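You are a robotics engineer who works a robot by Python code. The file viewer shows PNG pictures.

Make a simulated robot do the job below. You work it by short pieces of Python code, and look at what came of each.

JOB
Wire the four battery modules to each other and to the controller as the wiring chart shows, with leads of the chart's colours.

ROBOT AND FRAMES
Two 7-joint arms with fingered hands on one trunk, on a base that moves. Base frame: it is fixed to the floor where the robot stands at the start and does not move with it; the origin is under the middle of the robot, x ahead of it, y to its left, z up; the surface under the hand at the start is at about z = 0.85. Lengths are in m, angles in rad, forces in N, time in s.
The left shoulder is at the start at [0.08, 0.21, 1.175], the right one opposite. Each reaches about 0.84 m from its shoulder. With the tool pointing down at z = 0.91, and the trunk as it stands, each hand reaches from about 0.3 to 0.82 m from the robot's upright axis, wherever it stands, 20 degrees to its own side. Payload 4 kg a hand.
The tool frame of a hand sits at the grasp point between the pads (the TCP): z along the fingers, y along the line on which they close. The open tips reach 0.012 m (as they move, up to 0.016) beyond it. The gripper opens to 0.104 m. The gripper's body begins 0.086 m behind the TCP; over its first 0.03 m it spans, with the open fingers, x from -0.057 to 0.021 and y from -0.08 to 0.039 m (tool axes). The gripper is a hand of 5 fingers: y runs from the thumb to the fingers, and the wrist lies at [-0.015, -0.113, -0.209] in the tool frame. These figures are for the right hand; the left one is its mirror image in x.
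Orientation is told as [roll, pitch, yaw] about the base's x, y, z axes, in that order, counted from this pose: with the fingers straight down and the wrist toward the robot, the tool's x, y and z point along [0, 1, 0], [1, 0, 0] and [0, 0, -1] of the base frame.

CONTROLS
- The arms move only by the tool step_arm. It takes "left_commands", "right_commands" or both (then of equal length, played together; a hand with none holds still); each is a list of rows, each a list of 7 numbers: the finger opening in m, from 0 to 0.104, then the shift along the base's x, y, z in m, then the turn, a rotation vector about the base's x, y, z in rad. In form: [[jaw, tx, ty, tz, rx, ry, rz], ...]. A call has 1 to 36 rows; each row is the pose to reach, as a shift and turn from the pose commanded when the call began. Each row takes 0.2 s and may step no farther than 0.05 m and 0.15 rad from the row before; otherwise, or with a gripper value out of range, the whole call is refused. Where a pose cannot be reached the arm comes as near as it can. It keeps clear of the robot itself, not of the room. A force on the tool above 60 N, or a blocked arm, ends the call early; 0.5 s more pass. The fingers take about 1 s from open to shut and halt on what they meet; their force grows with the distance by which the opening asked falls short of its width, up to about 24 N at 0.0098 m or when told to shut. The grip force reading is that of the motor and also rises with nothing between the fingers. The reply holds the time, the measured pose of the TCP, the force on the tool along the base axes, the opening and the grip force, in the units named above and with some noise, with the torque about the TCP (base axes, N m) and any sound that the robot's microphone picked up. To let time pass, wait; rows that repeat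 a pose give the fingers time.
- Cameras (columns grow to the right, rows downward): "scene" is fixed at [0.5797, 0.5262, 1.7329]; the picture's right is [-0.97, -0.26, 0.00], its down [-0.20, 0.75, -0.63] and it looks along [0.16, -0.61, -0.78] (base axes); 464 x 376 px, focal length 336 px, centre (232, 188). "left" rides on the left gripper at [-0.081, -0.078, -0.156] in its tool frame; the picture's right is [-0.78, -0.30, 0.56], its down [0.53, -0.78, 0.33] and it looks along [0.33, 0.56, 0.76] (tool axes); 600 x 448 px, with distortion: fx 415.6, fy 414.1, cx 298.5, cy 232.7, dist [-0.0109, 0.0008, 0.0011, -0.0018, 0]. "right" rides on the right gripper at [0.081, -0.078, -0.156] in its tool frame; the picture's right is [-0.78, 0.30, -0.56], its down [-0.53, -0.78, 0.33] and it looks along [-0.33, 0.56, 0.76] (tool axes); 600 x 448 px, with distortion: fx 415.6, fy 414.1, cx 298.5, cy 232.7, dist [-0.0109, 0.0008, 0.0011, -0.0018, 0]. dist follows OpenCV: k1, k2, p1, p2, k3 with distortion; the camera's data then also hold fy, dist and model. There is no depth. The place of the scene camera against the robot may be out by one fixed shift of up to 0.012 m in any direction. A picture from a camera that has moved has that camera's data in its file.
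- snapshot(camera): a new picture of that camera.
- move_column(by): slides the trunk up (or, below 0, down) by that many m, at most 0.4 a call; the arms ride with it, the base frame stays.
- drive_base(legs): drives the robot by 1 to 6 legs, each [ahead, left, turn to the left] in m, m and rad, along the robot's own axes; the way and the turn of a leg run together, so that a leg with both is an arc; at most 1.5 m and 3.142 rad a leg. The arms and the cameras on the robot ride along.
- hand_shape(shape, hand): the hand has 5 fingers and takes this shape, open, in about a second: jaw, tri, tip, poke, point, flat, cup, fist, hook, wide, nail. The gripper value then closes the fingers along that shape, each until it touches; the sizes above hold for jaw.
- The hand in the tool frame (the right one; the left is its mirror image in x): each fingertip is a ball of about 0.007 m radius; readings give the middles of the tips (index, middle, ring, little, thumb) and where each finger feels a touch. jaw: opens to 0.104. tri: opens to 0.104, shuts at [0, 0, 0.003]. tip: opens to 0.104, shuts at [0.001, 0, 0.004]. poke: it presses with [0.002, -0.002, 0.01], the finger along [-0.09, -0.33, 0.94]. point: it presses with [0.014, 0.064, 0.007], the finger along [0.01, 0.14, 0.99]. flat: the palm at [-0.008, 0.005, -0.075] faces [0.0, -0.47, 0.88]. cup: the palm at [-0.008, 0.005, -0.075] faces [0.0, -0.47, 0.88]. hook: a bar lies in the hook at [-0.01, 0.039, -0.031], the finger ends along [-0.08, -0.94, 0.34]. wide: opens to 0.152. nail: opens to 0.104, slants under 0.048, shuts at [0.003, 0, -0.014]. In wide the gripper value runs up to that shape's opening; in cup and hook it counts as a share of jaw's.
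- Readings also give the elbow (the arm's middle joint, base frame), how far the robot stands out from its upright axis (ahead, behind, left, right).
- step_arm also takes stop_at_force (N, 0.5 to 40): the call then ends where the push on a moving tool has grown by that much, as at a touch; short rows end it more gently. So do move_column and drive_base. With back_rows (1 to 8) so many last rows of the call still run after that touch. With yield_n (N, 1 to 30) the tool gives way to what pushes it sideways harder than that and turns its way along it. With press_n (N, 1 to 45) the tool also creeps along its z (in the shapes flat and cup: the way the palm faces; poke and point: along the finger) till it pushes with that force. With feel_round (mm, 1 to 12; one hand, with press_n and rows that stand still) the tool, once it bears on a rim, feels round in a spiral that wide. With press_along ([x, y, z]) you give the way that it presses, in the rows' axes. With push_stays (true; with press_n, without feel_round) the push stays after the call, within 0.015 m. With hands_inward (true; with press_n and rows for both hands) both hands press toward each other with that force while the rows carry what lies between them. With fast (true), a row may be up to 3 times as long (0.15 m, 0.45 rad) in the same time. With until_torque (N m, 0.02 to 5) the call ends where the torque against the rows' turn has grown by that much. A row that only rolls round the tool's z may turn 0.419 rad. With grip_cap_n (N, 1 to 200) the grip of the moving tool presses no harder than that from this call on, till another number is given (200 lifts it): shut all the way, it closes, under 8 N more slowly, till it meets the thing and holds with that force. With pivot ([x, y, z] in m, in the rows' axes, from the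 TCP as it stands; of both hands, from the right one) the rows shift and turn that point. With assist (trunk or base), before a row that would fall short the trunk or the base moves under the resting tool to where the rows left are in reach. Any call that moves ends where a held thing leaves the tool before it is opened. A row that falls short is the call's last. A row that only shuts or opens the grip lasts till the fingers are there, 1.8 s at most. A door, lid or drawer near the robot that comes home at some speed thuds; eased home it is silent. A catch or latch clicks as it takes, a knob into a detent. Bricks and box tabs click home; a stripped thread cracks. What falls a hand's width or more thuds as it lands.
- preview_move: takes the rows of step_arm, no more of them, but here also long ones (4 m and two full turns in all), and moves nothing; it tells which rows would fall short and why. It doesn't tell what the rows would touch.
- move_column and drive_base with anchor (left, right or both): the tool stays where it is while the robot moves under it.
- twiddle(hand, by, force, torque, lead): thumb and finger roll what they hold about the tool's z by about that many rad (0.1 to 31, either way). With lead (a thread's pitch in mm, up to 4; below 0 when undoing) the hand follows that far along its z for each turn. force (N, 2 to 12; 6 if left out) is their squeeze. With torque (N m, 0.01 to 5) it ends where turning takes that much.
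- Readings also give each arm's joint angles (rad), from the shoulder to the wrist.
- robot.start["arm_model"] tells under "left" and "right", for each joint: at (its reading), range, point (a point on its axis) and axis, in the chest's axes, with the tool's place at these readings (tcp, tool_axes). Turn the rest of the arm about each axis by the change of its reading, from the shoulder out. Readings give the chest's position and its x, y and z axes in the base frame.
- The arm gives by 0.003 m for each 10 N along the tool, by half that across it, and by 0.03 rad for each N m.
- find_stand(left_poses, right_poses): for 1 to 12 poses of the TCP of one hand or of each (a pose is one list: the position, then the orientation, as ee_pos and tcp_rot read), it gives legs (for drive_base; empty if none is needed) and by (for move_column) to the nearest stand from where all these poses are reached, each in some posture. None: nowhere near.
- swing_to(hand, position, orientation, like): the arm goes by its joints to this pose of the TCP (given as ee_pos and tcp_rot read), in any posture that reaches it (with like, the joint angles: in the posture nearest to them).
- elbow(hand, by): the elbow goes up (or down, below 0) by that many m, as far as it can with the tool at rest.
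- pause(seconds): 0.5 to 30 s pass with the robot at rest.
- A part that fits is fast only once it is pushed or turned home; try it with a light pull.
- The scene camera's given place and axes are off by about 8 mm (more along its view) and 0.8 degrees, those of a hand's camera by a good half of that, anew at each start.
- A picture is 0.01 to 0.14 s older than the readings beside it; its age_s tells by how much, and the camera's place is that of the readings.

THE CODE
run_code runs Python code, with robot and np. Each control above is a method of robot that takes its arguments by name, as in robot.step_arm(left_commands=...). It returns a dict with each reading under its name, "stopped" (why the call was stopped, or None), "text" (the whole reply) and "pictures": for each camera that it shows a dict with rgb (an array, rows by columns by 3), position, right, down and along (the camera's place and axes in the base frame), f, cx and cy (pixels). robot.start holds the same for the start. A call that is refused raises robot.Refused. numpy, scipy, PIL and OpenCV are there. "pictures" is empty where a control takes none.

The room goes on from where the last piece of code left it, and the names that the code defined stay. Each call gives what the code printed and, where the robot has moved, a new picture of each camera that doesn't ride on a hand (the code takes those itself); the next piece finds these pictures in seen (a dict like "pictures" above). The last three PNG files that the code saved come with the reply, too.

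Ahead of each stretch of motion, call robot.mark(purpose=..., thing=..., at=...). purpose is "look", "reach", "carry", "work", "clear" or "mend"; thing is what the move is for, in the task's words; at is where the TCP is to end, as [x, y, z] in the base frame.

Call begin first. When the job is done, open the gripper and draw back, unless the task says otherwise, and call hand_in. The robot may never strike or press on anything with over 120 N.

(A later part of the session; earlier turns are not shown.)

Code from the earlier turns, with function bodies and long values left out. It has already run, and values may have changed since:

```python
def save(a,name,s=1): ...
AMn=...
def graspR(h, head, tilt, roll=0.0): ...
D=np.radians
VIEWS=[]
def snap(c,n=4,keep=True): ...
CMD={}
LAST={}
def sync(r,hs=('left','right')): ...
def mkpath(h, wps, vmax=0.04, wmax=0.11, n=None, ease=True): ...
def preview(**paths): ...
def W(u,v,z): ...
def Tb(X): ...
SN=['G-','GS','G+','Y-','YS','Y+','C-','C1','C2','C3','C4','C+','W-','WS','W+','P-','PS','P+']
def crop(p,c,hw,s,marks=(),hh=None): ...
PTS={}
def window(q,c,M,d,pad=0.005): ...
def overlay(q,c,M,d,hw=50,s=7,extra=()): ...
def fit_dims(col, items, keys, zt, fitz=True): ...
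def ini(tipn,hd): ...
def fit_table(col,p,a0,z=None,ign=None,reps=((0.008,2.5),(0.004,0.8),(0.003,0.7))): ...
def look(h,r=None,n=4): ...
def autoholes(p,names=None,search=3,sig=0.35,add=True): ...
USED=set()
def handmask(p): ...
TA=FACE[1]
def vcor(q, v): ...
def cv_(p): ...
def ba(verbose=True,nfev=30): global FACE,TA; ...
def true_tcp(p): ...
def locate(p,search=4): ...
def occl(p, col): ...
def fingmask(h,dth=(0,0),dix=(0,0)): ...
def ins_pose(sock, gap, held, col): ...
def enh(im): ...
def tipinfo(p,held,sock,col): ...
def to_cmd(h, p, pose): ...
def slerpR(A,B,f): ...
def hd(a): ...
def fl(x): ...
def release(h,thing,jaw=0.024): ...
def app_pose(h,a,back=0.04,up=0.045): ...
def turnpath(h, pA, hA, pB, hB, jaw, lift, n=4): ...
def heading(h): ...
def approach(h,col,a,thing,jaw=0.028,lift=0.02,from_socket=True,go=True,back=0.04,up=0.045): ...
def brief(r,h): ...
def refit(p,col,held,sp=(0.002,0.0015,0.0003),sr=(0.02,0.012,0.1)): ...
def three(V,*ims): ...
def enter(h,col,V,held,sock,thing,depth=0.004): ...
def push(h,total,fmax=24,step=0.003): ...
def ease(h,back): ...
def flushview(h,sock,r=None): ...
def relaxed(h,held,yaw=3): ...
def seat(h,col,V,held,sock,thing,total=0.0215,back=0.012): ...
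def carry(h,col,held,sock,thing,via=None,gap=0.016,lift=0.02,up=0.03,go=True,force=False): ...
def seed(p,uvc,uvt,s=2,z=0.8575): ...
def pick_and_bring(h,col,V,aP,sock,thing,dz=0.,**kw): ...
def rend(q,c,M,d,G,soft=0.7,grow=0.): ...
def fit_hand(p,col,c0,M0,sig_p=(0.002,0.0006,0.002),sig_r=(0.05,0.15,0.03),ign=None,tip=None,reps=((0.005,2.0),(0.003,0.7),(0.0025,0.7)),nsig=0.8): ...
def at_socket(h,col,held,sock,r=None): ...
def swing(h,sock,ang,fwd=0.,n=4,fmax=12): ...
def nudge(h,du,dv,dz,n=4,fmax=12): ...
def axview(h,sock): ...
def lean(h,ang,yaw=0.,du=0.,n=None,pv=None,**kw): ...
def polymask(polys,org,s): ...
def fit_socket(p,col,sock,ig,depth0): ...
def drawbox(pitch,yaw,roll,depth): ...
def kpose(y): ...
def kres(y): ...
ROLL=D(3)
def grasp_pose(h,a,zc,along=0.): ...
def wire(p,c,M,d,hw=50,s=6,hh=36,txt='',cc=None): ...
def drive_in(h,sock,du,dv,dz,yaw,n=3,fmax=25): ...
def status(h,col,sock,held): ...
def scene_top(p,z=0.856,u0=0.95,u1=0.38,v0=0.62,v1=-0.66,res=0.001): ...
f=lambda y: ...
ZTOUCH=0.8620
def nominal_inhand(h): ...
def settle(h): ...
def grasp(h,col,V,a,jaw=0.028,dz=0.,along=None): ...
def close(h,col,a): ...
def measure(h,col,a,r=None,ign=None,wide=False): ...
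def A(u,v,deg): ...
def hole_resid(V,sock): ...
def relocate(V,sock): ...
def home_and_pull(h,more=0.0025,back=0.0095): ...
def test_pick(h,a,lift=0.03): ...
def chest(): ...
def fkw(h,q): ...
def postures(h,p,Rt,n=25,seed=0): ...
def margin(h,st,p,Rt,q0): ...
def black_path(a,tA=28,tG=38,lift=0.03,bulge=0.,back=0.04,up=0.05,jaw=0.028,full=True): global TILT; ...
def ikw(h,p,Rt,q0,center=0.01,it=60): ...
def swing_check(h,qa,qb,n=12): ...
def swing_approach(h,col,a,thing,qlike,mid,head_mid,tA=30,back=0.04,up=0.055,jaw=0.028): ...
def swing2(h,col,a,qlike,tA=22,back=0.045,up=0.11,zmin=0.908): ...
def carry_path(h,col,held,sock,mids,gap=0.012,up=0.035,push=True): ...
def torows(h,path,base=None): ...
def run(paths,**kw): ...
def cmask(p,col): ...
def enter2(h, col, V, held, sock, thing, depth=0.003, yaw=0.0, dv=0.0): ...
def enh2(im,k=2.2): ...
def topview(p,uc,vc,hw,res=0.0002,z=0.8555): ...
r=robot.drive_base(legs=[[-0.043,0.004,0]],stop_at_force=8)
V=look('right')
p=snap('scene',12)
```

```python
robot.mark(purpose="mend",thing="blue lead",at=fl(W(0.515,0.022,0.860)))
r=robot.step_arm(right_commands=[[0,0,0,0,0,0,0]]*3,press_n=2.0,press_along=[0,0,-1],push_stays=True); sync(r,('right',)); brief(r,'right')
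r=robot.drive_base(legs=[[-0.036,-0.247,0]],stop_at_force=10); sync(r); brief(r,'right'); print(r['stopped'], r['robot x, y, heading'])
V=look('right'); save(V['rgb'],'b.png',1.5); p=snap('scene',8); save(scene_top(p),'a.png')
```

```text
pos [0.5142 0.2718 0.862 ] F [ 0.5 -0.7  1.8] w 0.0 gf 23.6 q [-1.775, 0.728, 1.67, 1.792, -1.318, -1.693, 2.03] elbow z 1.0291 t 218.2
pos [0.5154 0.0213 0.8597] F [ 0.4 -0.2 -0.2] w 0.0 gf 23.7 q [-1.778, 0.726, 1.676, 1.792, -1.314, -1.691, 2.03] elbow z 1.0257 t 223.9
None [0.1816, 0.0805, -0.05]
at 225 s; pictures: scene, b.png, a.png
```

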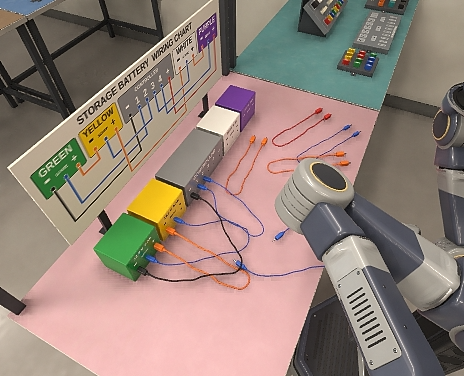

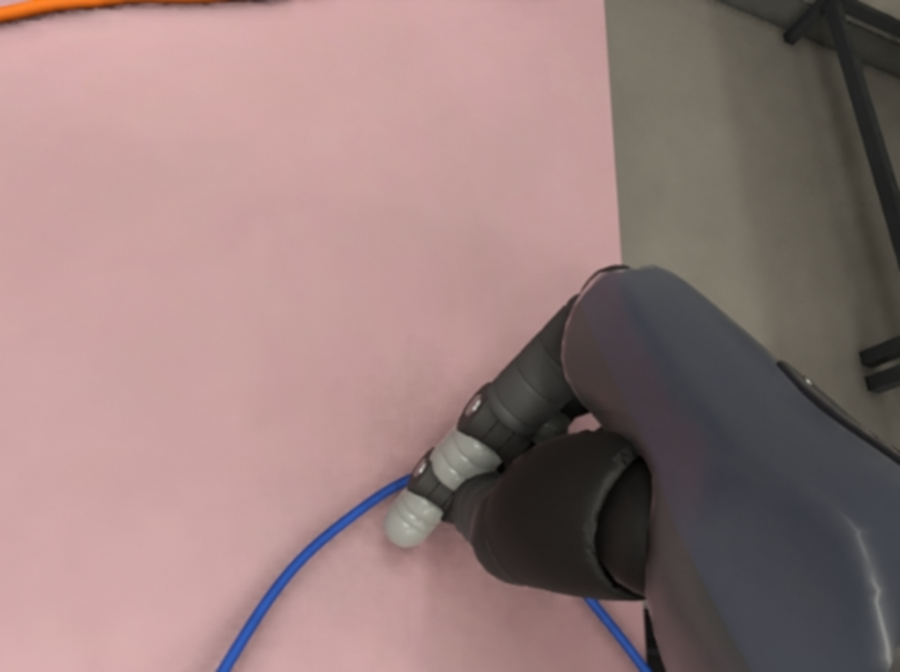

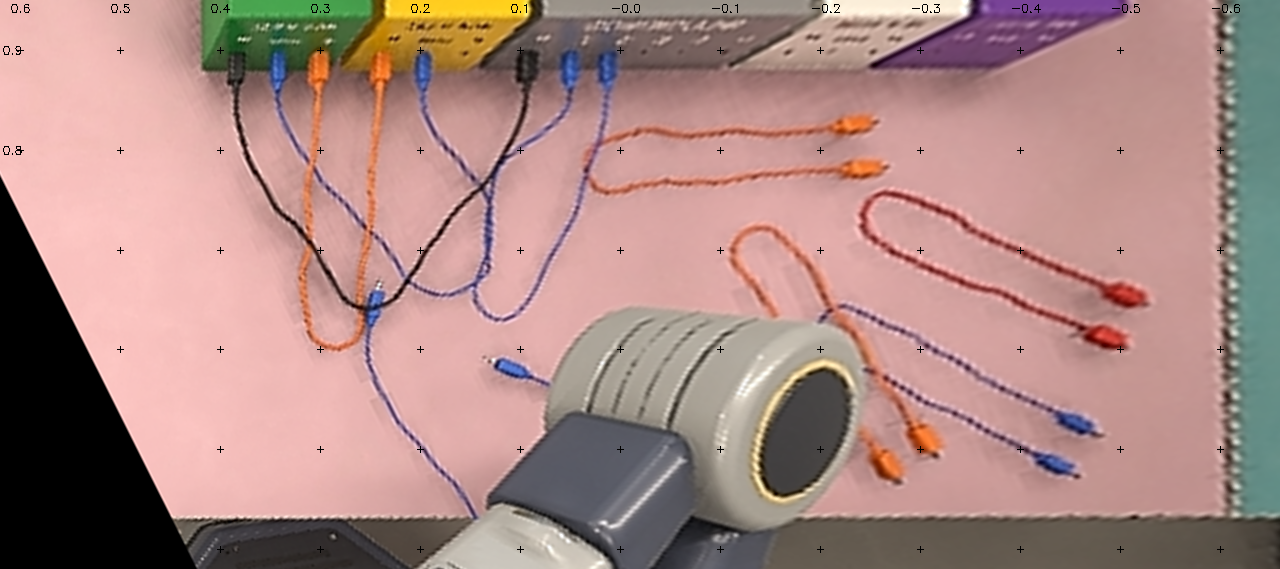

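```python
aR,e=fit_table('blue',p,A(0.580,0.110,70)); print(Tb(np.r_[aR[:2],0]),np.degrees(aR[2]-TA),e)
print(LAST['right_fingertips'],LAST['right_joint angles'],Tb(LAST['right_elbow']),Tb(LAST['left_ee_pos']),Tb(LAST['left_elbow']))
print(AMn['right']['rg'].T)
TILT=D(31)
pa_,Rg,pg=app_pose('right',aR)
for nm,(pp,RR) in {'grasp':(pg,Rg),'C3':(PTS['C3']-W(0.02,0,-0.003),graspR('right',TA,TILT,ROLL)),'WS':(PTS['WS']-W(0.02,0,-0.003),graspR('right',TA,TILT,ROLL))}.items():
    print(nm)
    for mg,q,el in postures('right',pp,RR)[:5]: print('  ',round(mg,2),np.round(q,2),np.round(el,2))
```

```text
[0.582 0.11  0.   ] 66.814222863053 0.12932671599339268
[[0.0042, -0.0133, -0.0026], [-0.0087, 0.0017, -0.0534], [-0.0248, -0.0041, -0.0656], [-0.0373, -0.0057, -0.0696], [-0.0089, 0.0073, -0.0024]] [-1.778, 0.726, 1.676, 1.792, -1.314, -1.691, 2.03] [0.1786 0.0991 1.0257] [0.4191 0.5797 1.1493] [0.4967 0.3005 1.3231]
[[-1.8675 -1.1519 -2.5656  0.0349 -2.8623 -2.0071 -3.002 ]
 [ 1.8675  2.1642  2.5656  2.5656  2.8623  2.0071  3.002 ]]
grasp
   0.58 [-1.03 -0.26  0.47  1.99 -0.28 -1.09  1.41] [ 0.23 -0.16  0.97]
   0.58 [ 0.12 -0.26 -0.46  1.99 -0.31 -1.01  1.11] [ 0.18 -0.09  0.96]
   0.58 [ 0.7  -0.41 -0.87  1.99 -0.31 -0.93  0.83] [ 0.15 -0.02  0.98]
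   0.54 [ 1.01 -0.61 -0.97  1.99 -0.28 -0.86  0.53] [0.14 0.05 1.01]
   0.4 [ 1.2   0.63 -2.16  1.99 -0.17 -1.21  1.96] [ 0.35 -0.25  1.02]
C3
   0.77 [-0.61  1.03  1.15  0.8  -1.62 -1.09  2.02] [0.44 0.11 1.09]
   0.77 [-0.52  0.93  0.81  0.8   1.81  1.21 -1.1 ] [0.44 0.08 1.06]
   0.76 [-0.49  0.9   0.71  0.8  -1.25 -1.25  2.05] [0.44 0.07 1.05]
   0.75 [-0.63  1.3   1.81  0.8   0.8   0.84 -0.99] [0.46 0.14 1.17]
   0.58 [ 0.17  1.37 -1.99  0.8  -2.2   1.37 -0.32] [ 0.56 -0.1   1.2 ]
WS
   0.98 [-0.41  1.08  1.45  1.02 -1.57 -0.76  1.54] [0.48 0.08 1.11]
   0.98 [-0.37  0.96  1.21  1.02  1.78  0.88 -1.58] [0.47 0.06 1.07]
   0.95 [-0.24  0.81  0.8   1.02 -1.07 -1.05  1.63] [0.45 0.01 1.03]
   0.8 [-0.25  0.81  0.81  1.02  2.06  1.05 -1.51] [0.45 0.02 1.03]
   0.67 [ 0.34  0.72 -0.4   1.02 -0.43 -1.34  1.96] [ 0.45 -0.12  1.01]
at 225 s; pictures: none, as the robot has not moved
```

```python
h='right'; p0,Ra=CMD[h]; pA=p0+np.array([0,0,0.035])
pa_,Rg,pg=app_pose(h,aR)
wps=[(pA,Ra,0.028)]+turnpath(h,pA,heading(h),pa_,aR[2],0.028,0.01)+[(pa_,Rg,0.028)]
path=mkpath(h,wps,vmax=0.03); t=preview(right=path); print(len(path),t)
assert 'every row' in t
robot.mark(purpose="reach",thing="blue lead, first plug",at=fl(pg))
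r=run({h:path}); brief(r,h); print(r['right_fingertips'])
V,aP=measure(h,'blue',aR,r)
```

```text
17 right hand would fall short: row 6, 8, 9, 10, 11, 12, 13, 14, 15, 16, 17 (row 6: the arm would meet the robot's body; short by 0.005 m and 0.105 rad; another posture of the arm reaches the last pose; with assist the robot looks for a place from which the rows are in reach)
right fingertips at the last pose, as now bent (base frame): [[0.559, -0.034, 0.914], [0.551, -0.074, 0.949], [0.535, -0.088, 0.952], [0.527, -0.097, 0.949], [0.57, -0.054, 0.905]]
Traceback (most recent call last):
  File "code110", line 5, in <module>
    assert 'every row' in t
           ^^^^^^^^^^^^^^^^
AssertionError
at 227 s; pictures: scene
```

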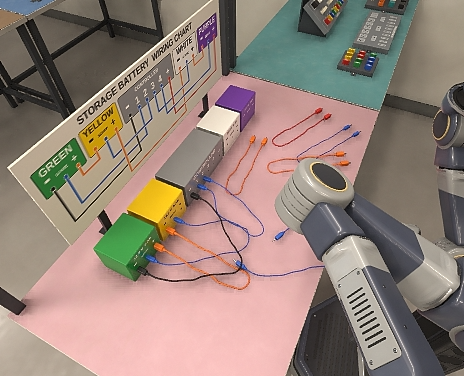

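```python
qa=np.array(LAST['right_joint angles'])
for zup in (0.04,0.06):
    q1,e,mg,_=ikw(h,p0+np.array([0,0,zup]),Ra,qa,center=0.0)
    for ql in ([-1.03,-0.26,0.47,1.99,-0.28,-1.09,1.41],[-1.3,0.0,0.9,1.99,-0.3,-1.2,1.6]):
        for up in (0.045,0.07):
            pb,_,_=app_pose(h,aR,0.04,up)
            qb,e,mg,_=ikw(h,pb,Rg,ql)
            tr=np.array([Tb(fkw(h,q1*(1-f)+qb*f)[0]) for f in np.linspace(0,1,9)])
            el=np.array([Tb(fkw(h,q1*(1-f)+qb*f)[2][3]) for f in np.linspace(0,1,5)])
            print(zup,up,np.round(qb,2),round(mg,2),'zmin',tr[:,2].min().round(3),'mid',tr[4].round(3),'elbow mid',el[2].round(2))
for mid in [(0.58,-0.02,0.92,15),(0.62,-0.02,0.93,20),(0.60,-0.06,0.93,20),(0.56,-0.06,0.92,10),(0.62,0.03,0.93,25)]:
    wps=[(pA,Ra,0.028),(W(*mid[:3]),graspR(h,TA+D(mid[3]),D(25)),0.028),(pa_,Rg,0.028)]
    path=mkpath(h,wps,vmax=0.03); print(mid,len(path),preview(right=path).split('\n')[0][:150])
```

```text
0.04 0.045 [-0.86 -0.33  0.42  2.19 -0.18 -1.18  1.27] 0.38 zmin 0.9 mid [0.663 0.014 0.972] elbow mid [ 0.26 -0.02  0.96]
0.04 0.07 [-0.87 -0.27  0.46  2.25 -0.16 -1.28  1.21] 0.32 zmin 0.9 mid [0.654 0.012 0.976] elbow mid [ 0.26 -0.01  0.96]
0.04 0.045 [-1.01 -0.35  0.53  2.19 -0.17 -1.19  1.33] 0.38 zmin 0.9 mid [0.657 0.018 0.966] elbow mid [ 0.26 -0.02  0.95]
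0.04 0.07 [-1.01 -0.3   0.58  2.25 -0.15 -1.29  1.26] 0.32 zmin 0.9 mid [0.648 0.016 0.969] elbow mid [ 0.26 -0.02  0.96]
0.06 0.045 [-0.86 -0.33  0.42  2.19 -0.18 -1.18  1.27] 0.38 zmin 0.907 mid [0.66  0.015 0.98 ] elbow mid [ 0.26 -0.02  0.96]
0.06 0.07 [-0.87 -0.27  0.46  2.25 -0.16 -1.28  1.21] 0.32 zmin 0.92 mid [0.652 0.013 0.984] elbow mid [ 0.26 -0.01  0.96]
0.06 0.045 [-1.01 -0.35  0.53  2.19 -0.17 -1.19  1.33] 0.38 zmin 0.907 mid [0.655 0.02  0.974] elbow mid [ 0.26 -0.02  0.96]
0.06 0.07 [-1.01 -0.3   0.58  2.25 -0.15 -1.29  1.26] 0.32 zmin 0.92 mid [0.646 0.017 0.977] elbow mid [ 0.26 -0.01  0.96]
(0.58, -0.02, 0.92, 15) 16 every row is in reach
(0.62, -0.02, 0.93, 20) 16 every row is in reach
(0.6, -0.06, 0.93, 20) 16 every row is in reach
(0.56, -0.06, 0.92, 10) 17 every row is in reach
(0.62, 0.03, 0.93, 25) 16 every row is in reach
at 230 s; pictures: scene
```

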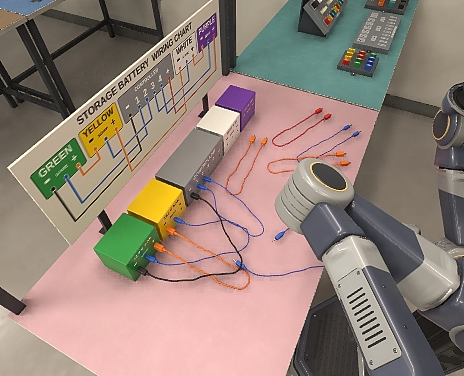

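```python
mid=(0.60,0.01,0.925,22)
wps=[(pA+W(0.008,0,0),Ra,0.028),(W(*mid[:3]),graspR(h,TA+D(mid[3]),D(25)),0.028),(pa_,Rg,0.028)]
path=mkpath(h,wps,vmax=0.03); t=preview(right=path); print(len(path),t.split('\n')[0])
assert 'every row' in t
robot.mark(purpose="reach",thing="blue lead, first plug",at=fl(pg))
r=run({h:path}); brief(r,h); print(r['right_fingertips'],Tb(r['right_elbow']))
V,aP=measure(h,'blue',aR,r)
```

```text
16 every row is in reach
pos [0.5656 0.0715 0.9074] F [ 0.2 -0.5  0. ] w 0.0261 gf 0.1 q [-1.862, 0.913, 2.199, 2.203, -0.159, -0.962, 0.009] elbow z 1.0753 t 235.3
[[0.0, 0.0208, 0.0035], [-0.0086, -0.0042, -0.0464], [-0.0243, -0.0068, -0.0561], [-0.0373, -0.0086, -0.0618], [0.0003, -0.0217, 0.0027]] [0.1534 0.1354 1.0753]
holes 0 None
plug [0.5825 0.1141] 67.89489671391297 moved [1.3 3.9 1.1] err 0.082
at 235 s; pictures: scene, a.png
```

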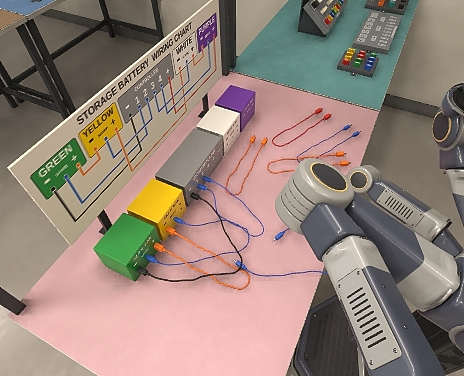

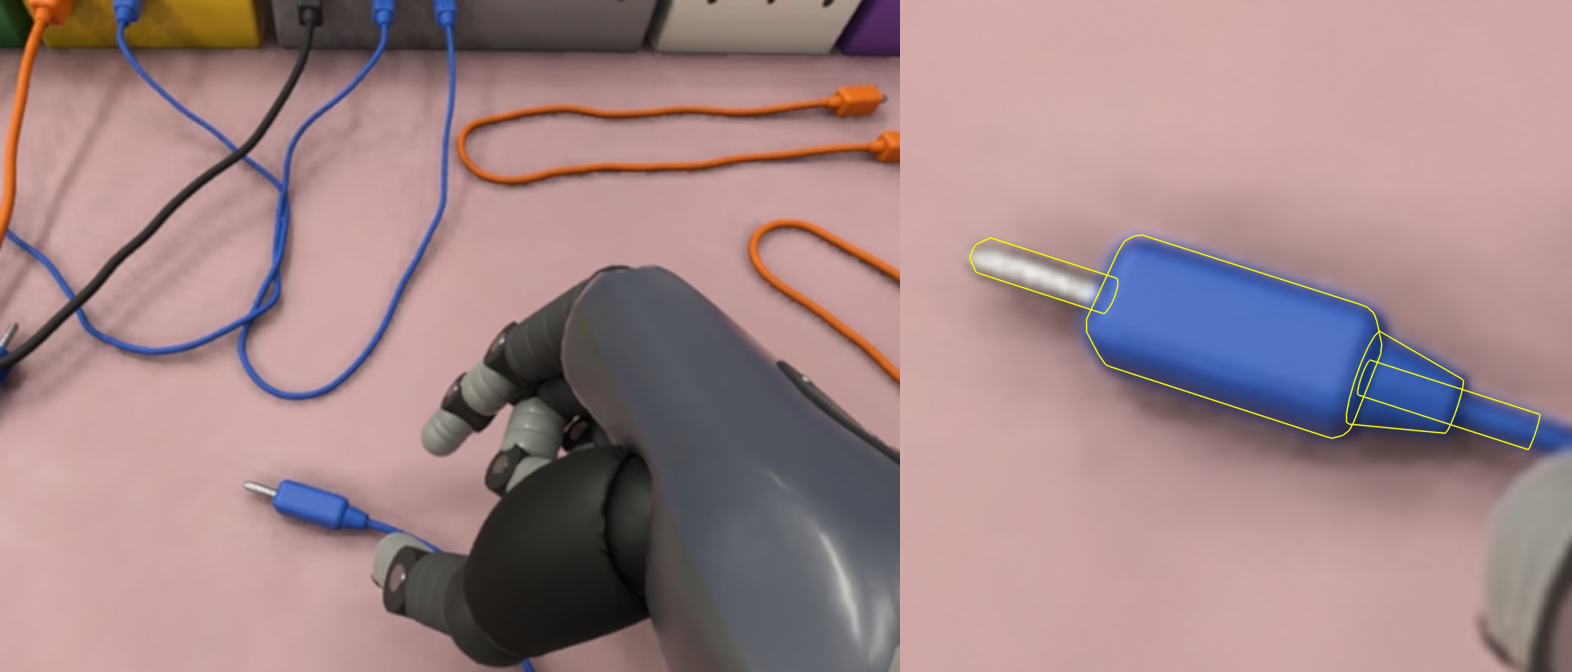

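```python
for v in VIEWS[-400:][::25]:
    if v['cam']=='right' and 'tips' in v: print(np.round(v['tips'][[0,1,2]],3).tolist())
pg,Rg=grasp_pose(h,aP,0.86,-0.002); pg[2]=ZTOUCH
pws=PTS['WS']-W(0.035,0,-0.003); Rws=graspR(h,TA,TILT,ROLL)
for far,hf in (((0.43,-0.33,1.0),60),((0.47,-0.35,1.0),60),((0.52,-0.36,1.0),45),((0.58,-0.37,1.0),30),((0.5,-0.33,1.08),45),((0.64,-0.38,1.0),20)):
    wps=[(pg,Rg,0.028),(pg+np.array([0,0,0.04]),Rg,0),(W(0.55,-0.10,0.97),graspR(h,TA+D((hf+67)/2),TILT),0),(W(*far),graspR(h,TA+D(hf),TILT),0),(W(0.72,-0.24,0.98),graspR(h,TA+D(hf*0.3),TILT),0),(pws,Rws,0),(pws+W(0.03,0,0),Rws,0)]
    path=mkpath(h,wps,vmax=0.045); print(far,len(path),preview(right=path).split('\n')[0][:250])
```

```text
[[0.002, 0.008, 0.004], [-0.008, -0.002, -0.059], [-0.024, -0.004, -0.067]]
[[0.001, 0.01, 0.003], [-0.008, -0.003, -0.058], [-0.025, -0.004, -0.066]]
(0.43, -0.33, 1.0) 31 right hand would fall short: row 26, 27, 28, 29, 30, 31 (row 26: joint 1 at its end (1 is at the shoulder); short by 0.005 m and 0.0 rad; another posture of the arm reaches the last pose; with assist the robot looks for a place from which the rows ar
(0.47, -0.35, 1.0) 31 every row is in reach
(0.52, -0.36, 1.0) 29 every row is in reach
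(0.58, -0.37, 1.0) 28 every row is in reach
(0.5, -0.33, 1.08) 30 every row is in reach
(0.64, -0.38, 1.0) 28 every row is in reach
at 235 s; pictures: scene
```

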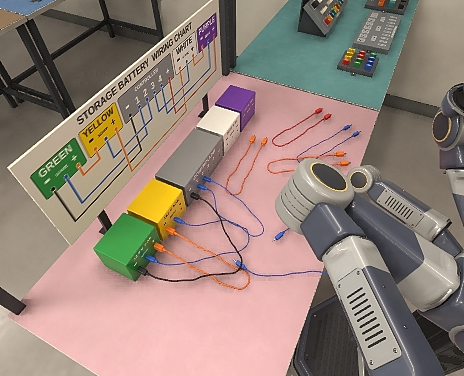

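```python
for v in VIEWS:
    if v['cam']=='right' and 'tips' in v and v['tips'][0][1]>0.018 and v['tips'][1][2]<-0.03: print(np.round(v['tips'][1],3).tolist(),end='')
print()
G,held,im1=grasp(h,'blue',V,aP,jaw=0.028)
print(LAST['right_fingertips']); save(im1,'b.png'); save(G['rgb'],'a.png',1.5)
```

```text
[-0.008, -0.004, -0.048][-0.008, -0.004, -0.048][-0.008, -0.004, -0.048][-0.009, -0.004, -0.047][-0.01, -0.004, -0.048][-0.008, -0.003, -0.047][-0.008, -0.004, -0.048][-0.008, -0.004, -0.048][-0.008, -0.004, -0.048][-0.008, -0.004, -0.048][-0.009, -0.004, -0.047][-0.009, -0.004, -0.048][-0.009, -0.003, -0.046][-0.01, -0.004, -0.047][-0.01, -0.004, -0.047][-0.009, -0.004, -0.046]
pos [0.5811 0.1104 0.8623] F [-0.3  0.   0.6] w 0.0059 gf 10.8 q [-1.698, 1.075, 2.243, 1.997, -0.101, -0.752, -0.265] elbow z 1.118 t 238.2
   right_touch: [[0.0014, 0.006, 0.0043], -, -, -, [-0.0003, -0.0059, 0.0028]]
holes 0 tcp [0.5796 0.1101 0.8623]
  grow 0.75 in hand [-0.      0.0004  0.0077] [-0.8  1.2  0. ] [-0.3  0.1  3.6]
tips in plug frame [-0.0008 -0.0098  0.0036] [-0.0019  0.0116  0.0055]
[[0.0019, 0.01, 0.004], [-0.0087, -0.0041, -0.0518], [-0.0236, -0.0075, -0.0597], [-0.0352, -0.0075, -0.066], [0.0002, -0.0114, 0.0022]]
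at 238 s; pictures: scene, b.png, a.png
```

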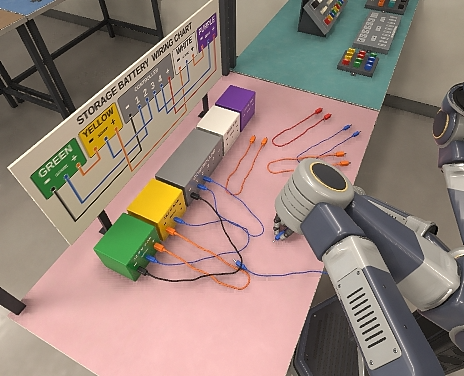

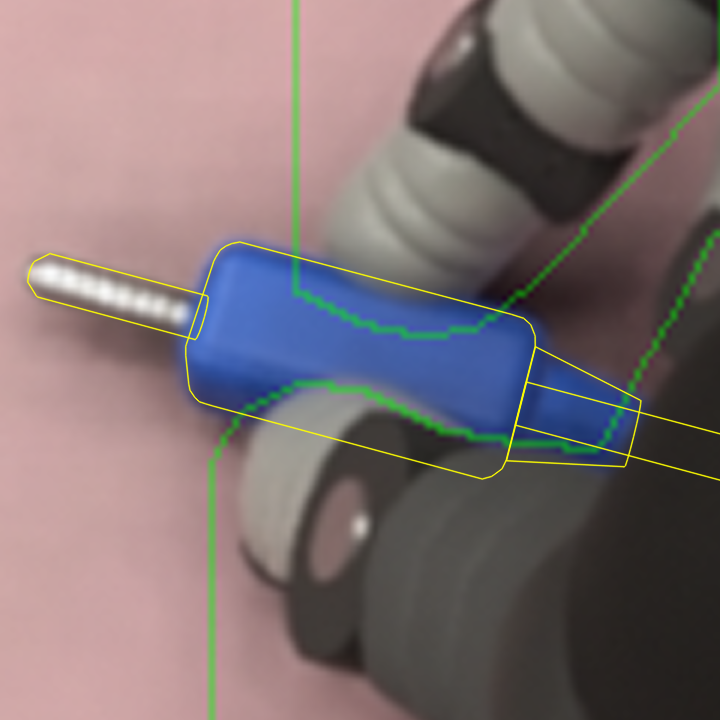

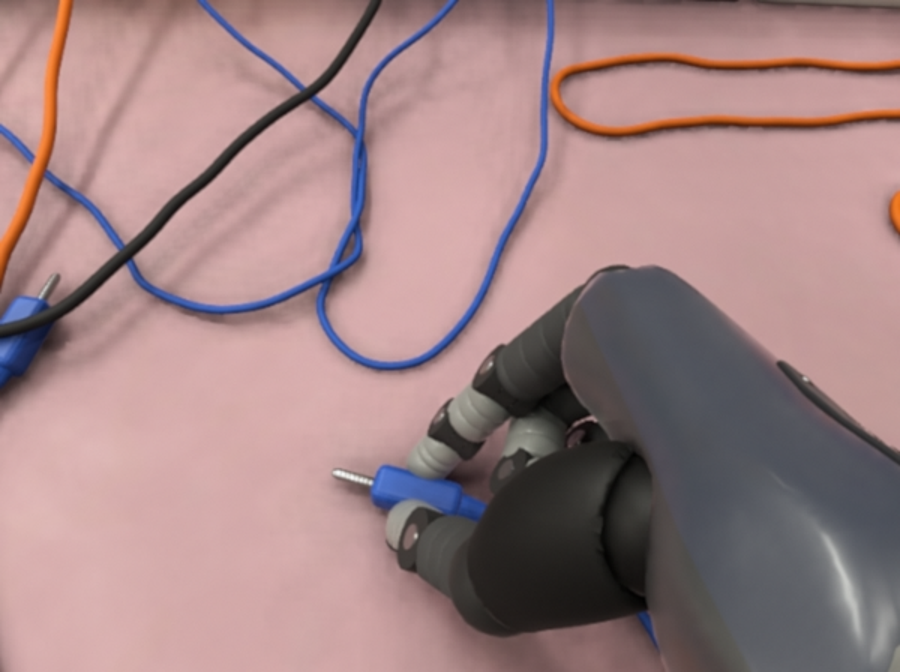

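```python
p0,Ra=CMD[h]; far=(0.47,-0.33,1.0); hf=60
wps=[(p0+np.array([0,0,0.04]),Ra,0),(W(0.55,-0.10,0.98),graspR(h,TA+D(63),TILT),0),(W(*far),graspR(h,TA+D(hf),TILT),0)]
path=mkpath(h,wps,vmax=0.032)
rest=[(W(*far),graspR(h,TA+D(hf),TILT),0)]
t=preview(right=path); print(len(path),t.split('\n')[0]); assert 'every row' in t
robot.mark(purpose="mend",thing="blue lead",at=fl(W(*far)))
r=run({h:path}); brief(r,h)
p=snap('scene',8); save(scene_top(p),'a.png'); V=look(h,r); save(V['rgb'],'b.png',1.5)
```

```text
18 every row is in reach
pos [ 0.4695 -0.3308  1.0004] F [ 0.5  0.5 -0.3] w 0.0071 gf 11.2 q [1.559, 0.358, 0.045, 1.923, 0.922, -2.012, -0.213] elbow z 0.9624 t 243.2
   right_touch: [[0.0022, 0.0063, 0.0039], -, -, -, [0.0024, -0.0064, 0.0027]]
at 243 s; pictures: scene, a.png, b.png
```

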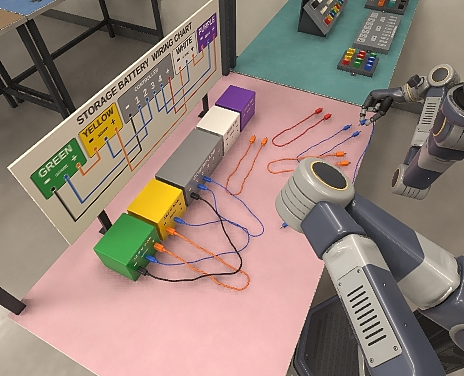

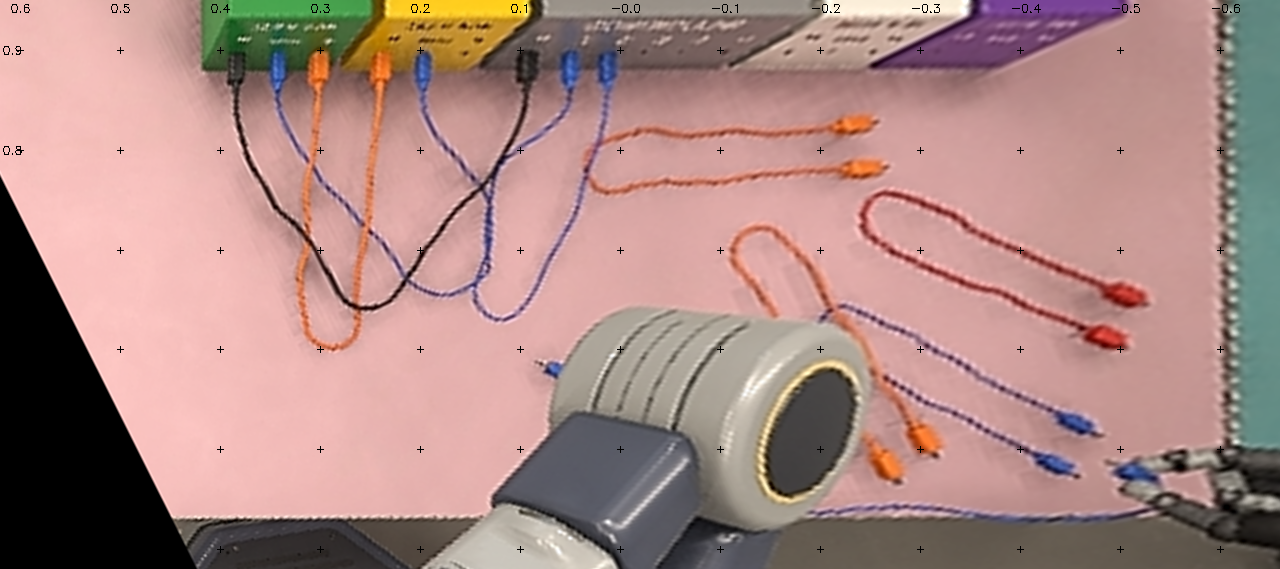

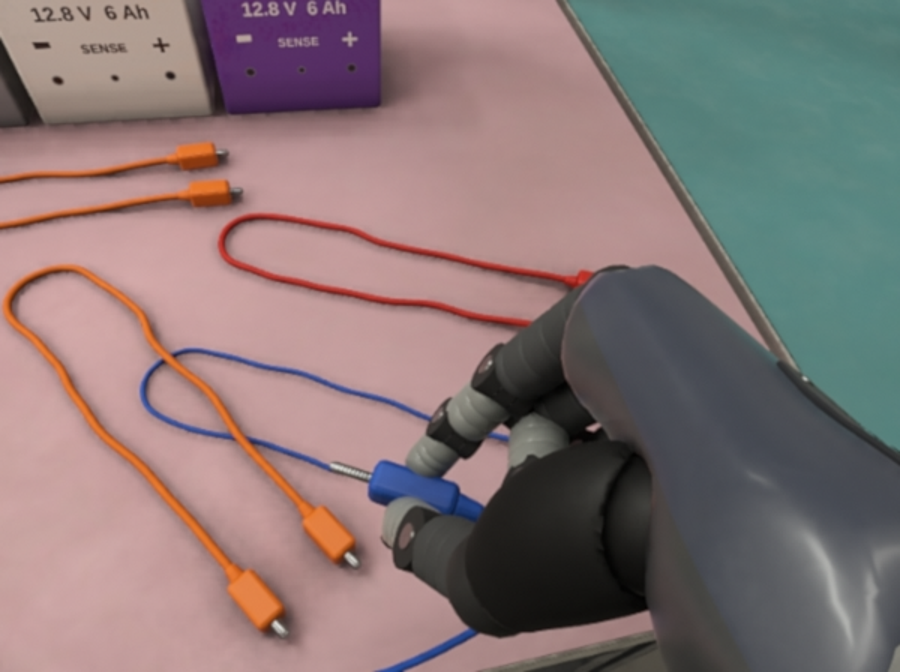

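```python
if 'P+' not in PTS: PTS['P+']=PTS['PS']+W(0,-0.04,0)
print(SN, USED)
print(locate(V,search=5))
print({k:np.round(Tb(v),4).tolist() for k,v in PTS.items()})
held=relaxed(h,held)
for mids in ([(0.60,-0.29,1.07,40,31),(0.75,-0.22,1.02,12,31)],[(0.62,-0.29,1.05,45,31),(0.76,-0.22,1.0,15,31)]):
    p0,Ra=CMD[h]; pi_,Ri=ins_pose('WS',0.016,held,'blue')
    wps=[(W(*m[:3]),graspR(h,TA+D(m[3]),D(m[4])),0) for m in mids]+[(pi_+W(-0.014,0,0.012),Ri,0),(pi_,Ri,0)]
    path=mkpath(h,wps,vmax=0.033); print(len(path),preview(right=path+[(pi_+W(0.045,0,0),Ri,0)]).split('\n')[0])
```

```text
['G-', 'GS', 'G+', 'Y-', 'YS', 'Y+', 'C-', 'C1', 'C2', 'C3', 'C4', 'C+', 'W-', 'WS', 'W+', 'P-', 'PS', 'P+'] {'C1', 'GS', 'G-', 'YS', 'Y-', 'C2', 'C-', 'G+'}
([('W-', [-0.2, 0.0]), ('WS', [-0.1, 0.0]), ('W+', [-0.0, 0.0]), ('P-', [0.1, 0.1]), ('PS', [0.2, -0.0]), ('P+', [0.2, 0.1])], array([-1.7,  0.1, -0.8,  0.4,  1.7,  0.1]))
{'C+': [0.8808, -0.0765, 0.8894], 'C-': [0.8807, 0.1136, 0.8894], 'C1': [0.8806, 0.0726, 0.8894], 'C2': [0.8807, 0.0366, 0.8893], 'C3': [0.8807, 0.0005, 0.8893], 'C4': [0.8807, -0.0354, 0.8894], 'G+': [0.8807, 0.3133, 0.8894], 'G-': [0.8807, 0.3932, 0.8893], 'GS': [0.8807, 0.3532, 0.8893], 'P-': [0.8807, -0.2766, 0.8894], 'PS': [0.8807, -0.3166, 0.8894], 'W+': [0.8807, -0.2166, 0.8894], 'W-': [0.8807, -0.1365, 0.8894], 'WS': [0.8807, -0.1765, 0.8893], 'Y+': [0.8807, 0.1736, 0.8894], 'Y-': [0.8807, 0.2536, 0.8893], 'YS': [0.8807, 0.2135, 0.8893], 'a1': [0.8067, 0.3537, 0.8555], 'a2': [0.7623, 0.3658, 0.8555], 'b1': [0.8447, 0.1384, 0.8553], 'b2': [0.8119, 0.1692, 0.8556], 'c1': [0.6572, 0.0681, 0.8557], 'P+': [0.8807, -0.3566, 0.8894]}
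16 every row is in reach
16 every row is in reach
at 243 s; pictures: scene
```

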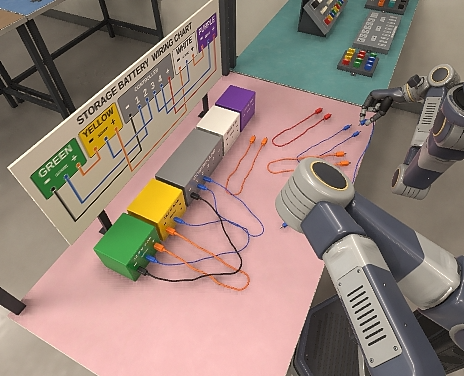

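```python
mids=[(0.61,-0.29,1.07,42,31),(0.755,-0.22,1.015,13,31)]
wps=[(W(*m[:3]),graspR(h,TA+D(m[3]),D(m[4])),0) for m in mids]+[(pi_+W(-0.014,0,0.012),Ri,0),(pi_,Ri,0)]
path=mkpath(h,wps,vmax=0.03); t=preview(right=path+[(pi_+W(0.045,0,0),Ri,0)]); assert 'every row' in t,t
robot.mark(purpose="carry",thing="blue lead to white SENSE",at=fl(pi_))
r=run({h:path}); brief(r,h)
V,HELD,im2=at_socket(h,'blue',held,'WS',r); save(V['rgb'],'a.png',1.5); save(im2,'b.png')
```

```text
pos [ 0.8332 -0.1752  0.8969] F [ 0.4 -0.7 -0.2] w 0.0066 gf 10.7 q [0.412, 0.646, -0.482, 1.183, -0.408, -1.438, 1.97] elbow z 1.0015 t 247.4
   right_touch: [[0.0027, 0.0061, 0.004], -, -, -, [0.0006, -0.0056, 0.003]]
([('W-', [-0.1, -0.1]), ('W+', [0.1, 0.3])], array([-0.2,  0.6, -1.3,  0.3,  0.1, -0.3]))
  grow 0.86 in hand [0.0007 0.0008 0.0081] [ 0.9 -0.5  0. ] [-0.1  0.   0. ]
tip (array([-15.4,  -0.6,  -0.3]), array([ 0.3, -0.2]))
at 247 s; pictures: scene, a.png, b.png
```

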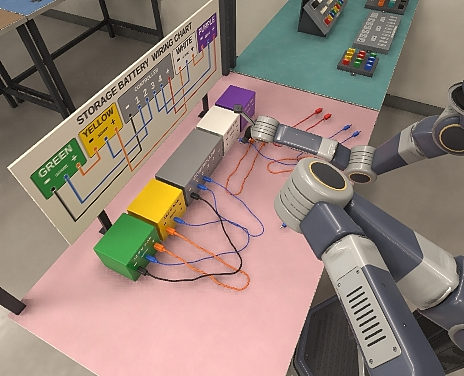

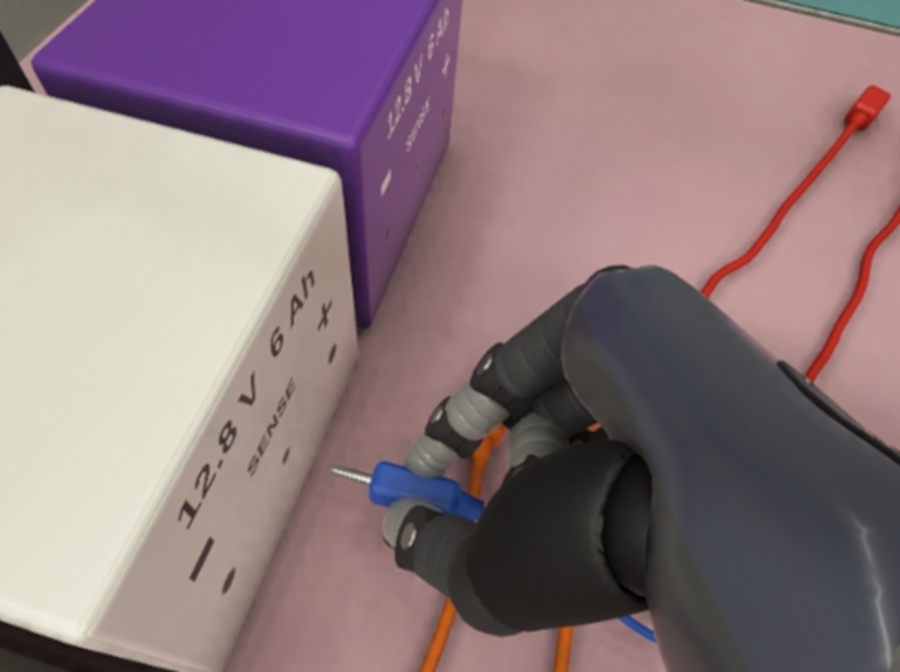

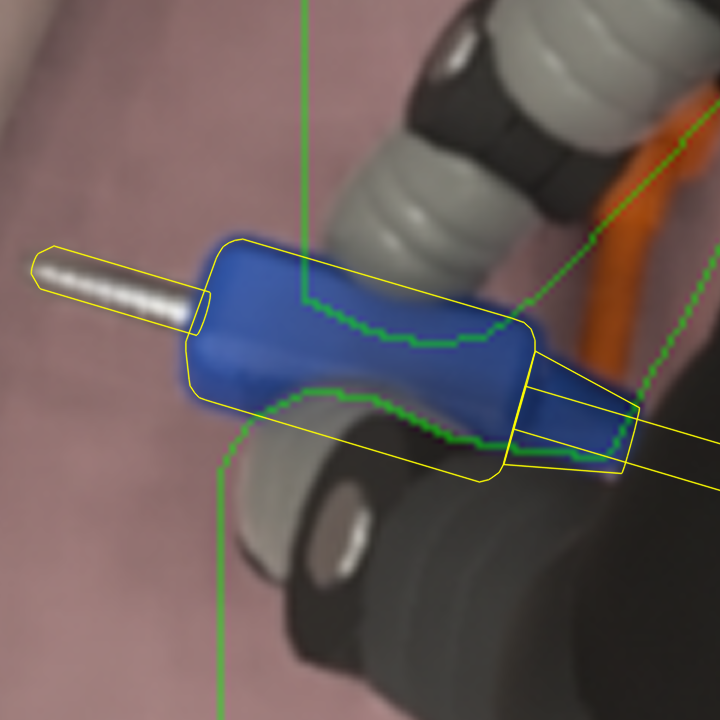

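```python
relocate(V,'WS'); print(tipinfo(V,HELD,'WS','blue'))
ok,H2=seat(h,'blue',V,HELD,'WS','blue lead into white SENSE')
```

```text
target hole [0.  0.2] 0.36 29
view offset [-0.2  0.6 -1.1  0.3  0.1 -0.2] left [-0.  -0.1]
(array([-15.5,  -0.6,  -0.1]), array([ 0.3, -0.2]))
pos [ 0.8522 -0.1762  0.8959] F [-2.2 -0.6 -0.8] w 0.0067 gf 11.0 q [0.379, 0.709, -0.468, 1.082, -0.396, -1.408, 2.004] elbow z 1.0118 t 249.2
   right_touch: [[0.0023, 0.0063, 0.0035], -, -, -, [0.0004, -0.0053, 0.0023]]
  grow 0.7 in hand [0.0003 0.0009 0.0078] [-0.5 -0.1  0. ] [-0.2  0.1 -1.1]
tip (array([ 3.3, -0.3, -0.1]), array([-1.4, -0. ]))
pos [ 0.8675 -0.1765  0.8972] F [-16.1   1.5   1.7] w 0.0058 gf 24.4 q [0.349, 0.775, -0.456, 0.967, -0.384, -1.377, 2.021] elbow z 1.0219 t 251.2
   right_touch: [[0.0006, 0.007, 0.0035], -, -, -, [-0.002, -0.0053, 0.0023]]
   heard: snap
pos [ 0.8639 -0.175   0.8958] F [ 1.  -0.6 -1.1] w 0.006 gf 12.9 q [0.361, 0.742, -0.457, 1.025, -0.393, -1.384, 2.011] elbow z 1.0195 t 252.3
   right_touch: [[0.0011, 0.0073, 0.0037], -, -, -, [0.0006, -0.0054, 0.0027]]
SEATED
at 252 s; pictures: scene, b.png
```

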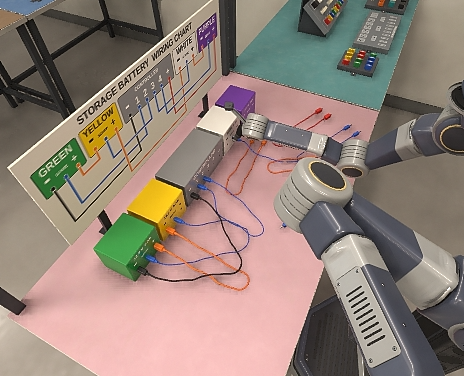

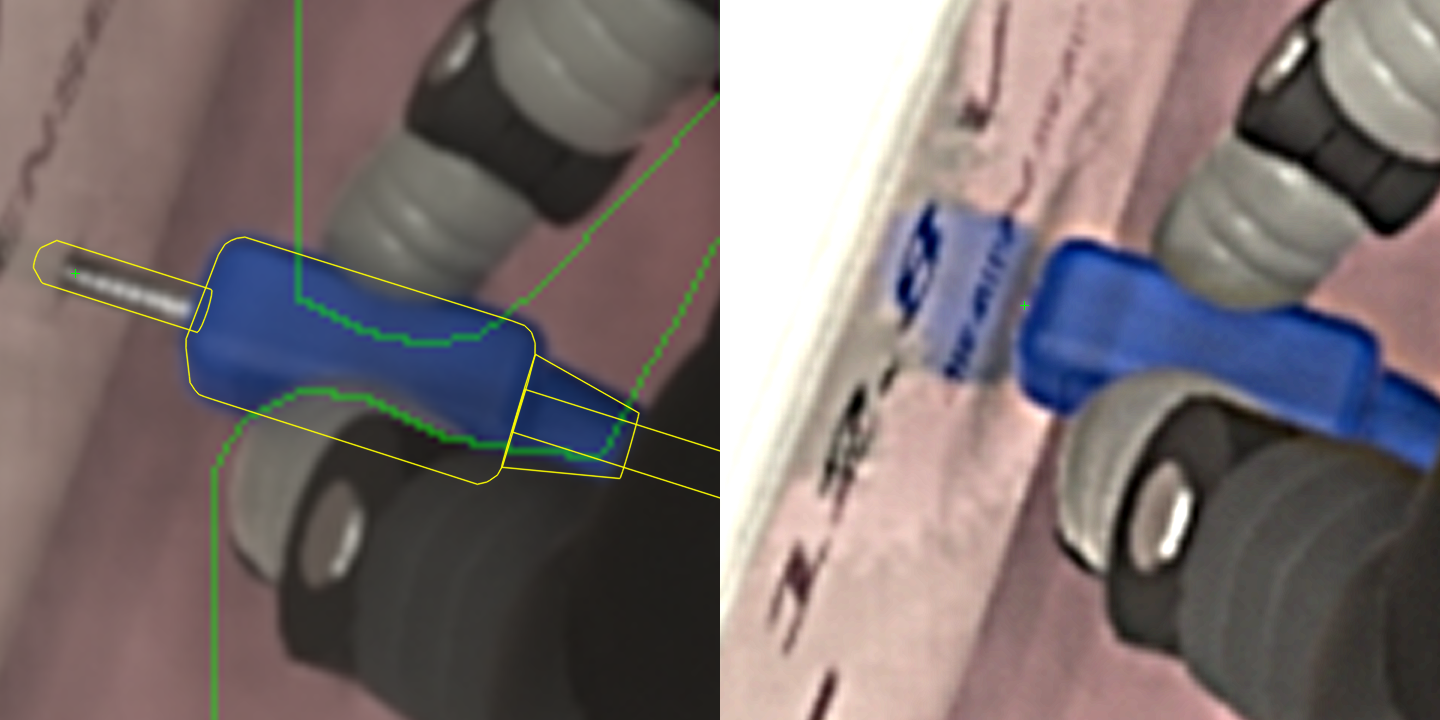

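```python
p=snap('scene',8); save(topview(p,0.58,0.07,0.06),'c.png')
release(h,'blue lead in white SENSE')
V,aP=approach(h,'blue',A(0.576,0.063,66),'blue lead, second plug')
```

```text
14 every row is in reach
pos [0.5584 0.0241 0.9088] F [0.3 0.3 0.4] w 0.0293 gf 0.0 q [0.522, -0.463, -0.449, 2.26, -0.03, -1.079, 0.583] elbow z 0.991 t 257.2
holes 0 None
plug [0.5756 0.0615] 61.39708537762904 moved [-0.7 -1.4 -4.6] err 0.077
at 257 s; pictures: scene, c.png, a.png
```

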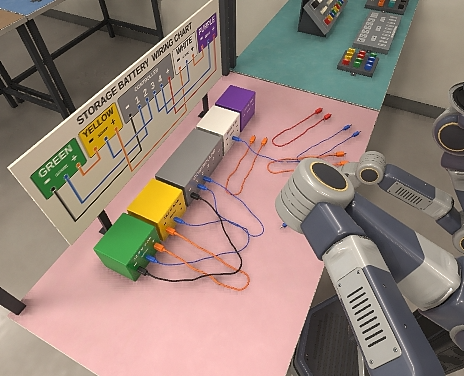

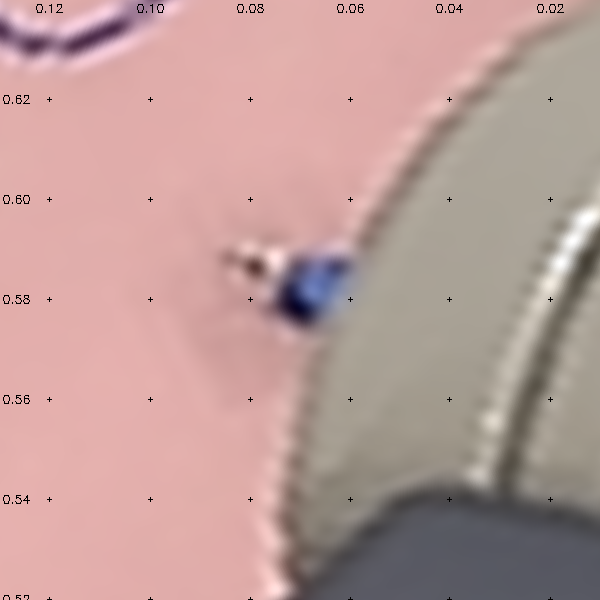

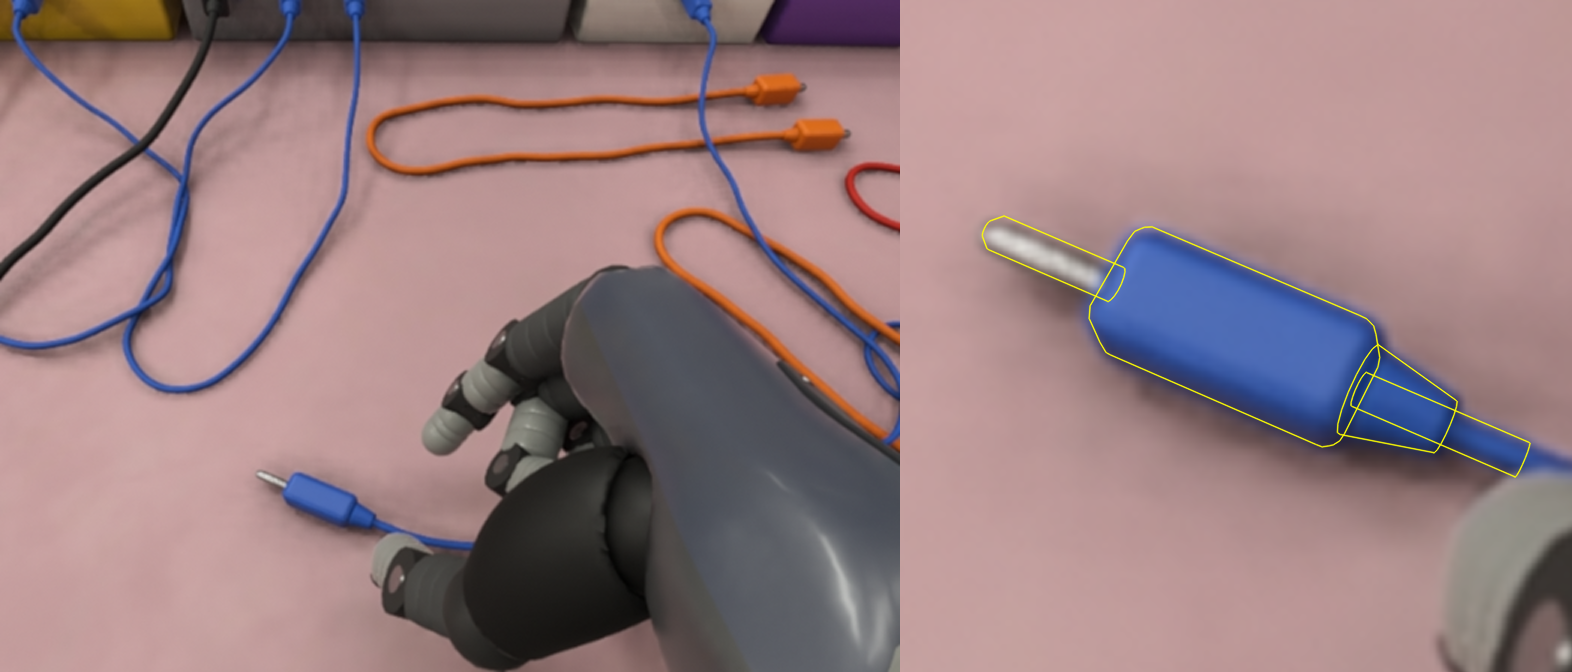

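```python
V,HELD=pick_and_bring(h,'blue',V,aP,'C3','blue lead to controller 3',lift=0.04)
```

```text
pos [0.5748 0.057  0.8629] F [ 0.7 -0.9  1.8] w 0.0076 gf 15.9 q [0.545, -0.459, -0.607, 2.068, -0.26, -0.906, 0.829] elbow z 0.9884 t 260.6
   right_touch: [[0.0003, 0.0034, 0.0036], -, -, -, [-0.0007, -0.0088, 0.0033]]
holes 0 tcp [0.5741 0.057  0.862 ]
  grow 0.66 in hand [ 0.0006 -0.0012  0.0084] [0.1 0.9 0. ] [-0.3  0.1  4.3]
tips in plug frame [-0.0017 -0.0092  0.0033] [-0.0025  0.0121  0.0051]
13 every row is in reach
pos [ 0.8319 -0.0016  0.8954] F [-0.3  0.1 -0.1] w 0.0069 gf 11.0 q [0.091, 0.82, -0.714, 0.984, -0.269, -1.66, 2.379] elbow z 1.0371 t 263.9
   right_touch: [[0.0005, 0.0048, 0.0039], -, -, -, [0.002, -0.0078, 0.0029]]
([('C4', [-0.0, 0.2]), ('C+', [-0.1, -0.0]), ('W-', [0.0, -0.2]), ('W+', [0.1, 0.3])], array([ 0.3,  1.8, -0.9,  0.6,  0. , -0.3]))
  grow 0.92 in hand [ 0.0007 -0.0012  0.0084] [ 0.1 -0.   0. ] [-0.   0.   0.3]
tip (array([-15.9,  -0.7,  -0.1]), array([0.2, 0. ]))
at 264 s; pictures: scene, a.png, b.png
```

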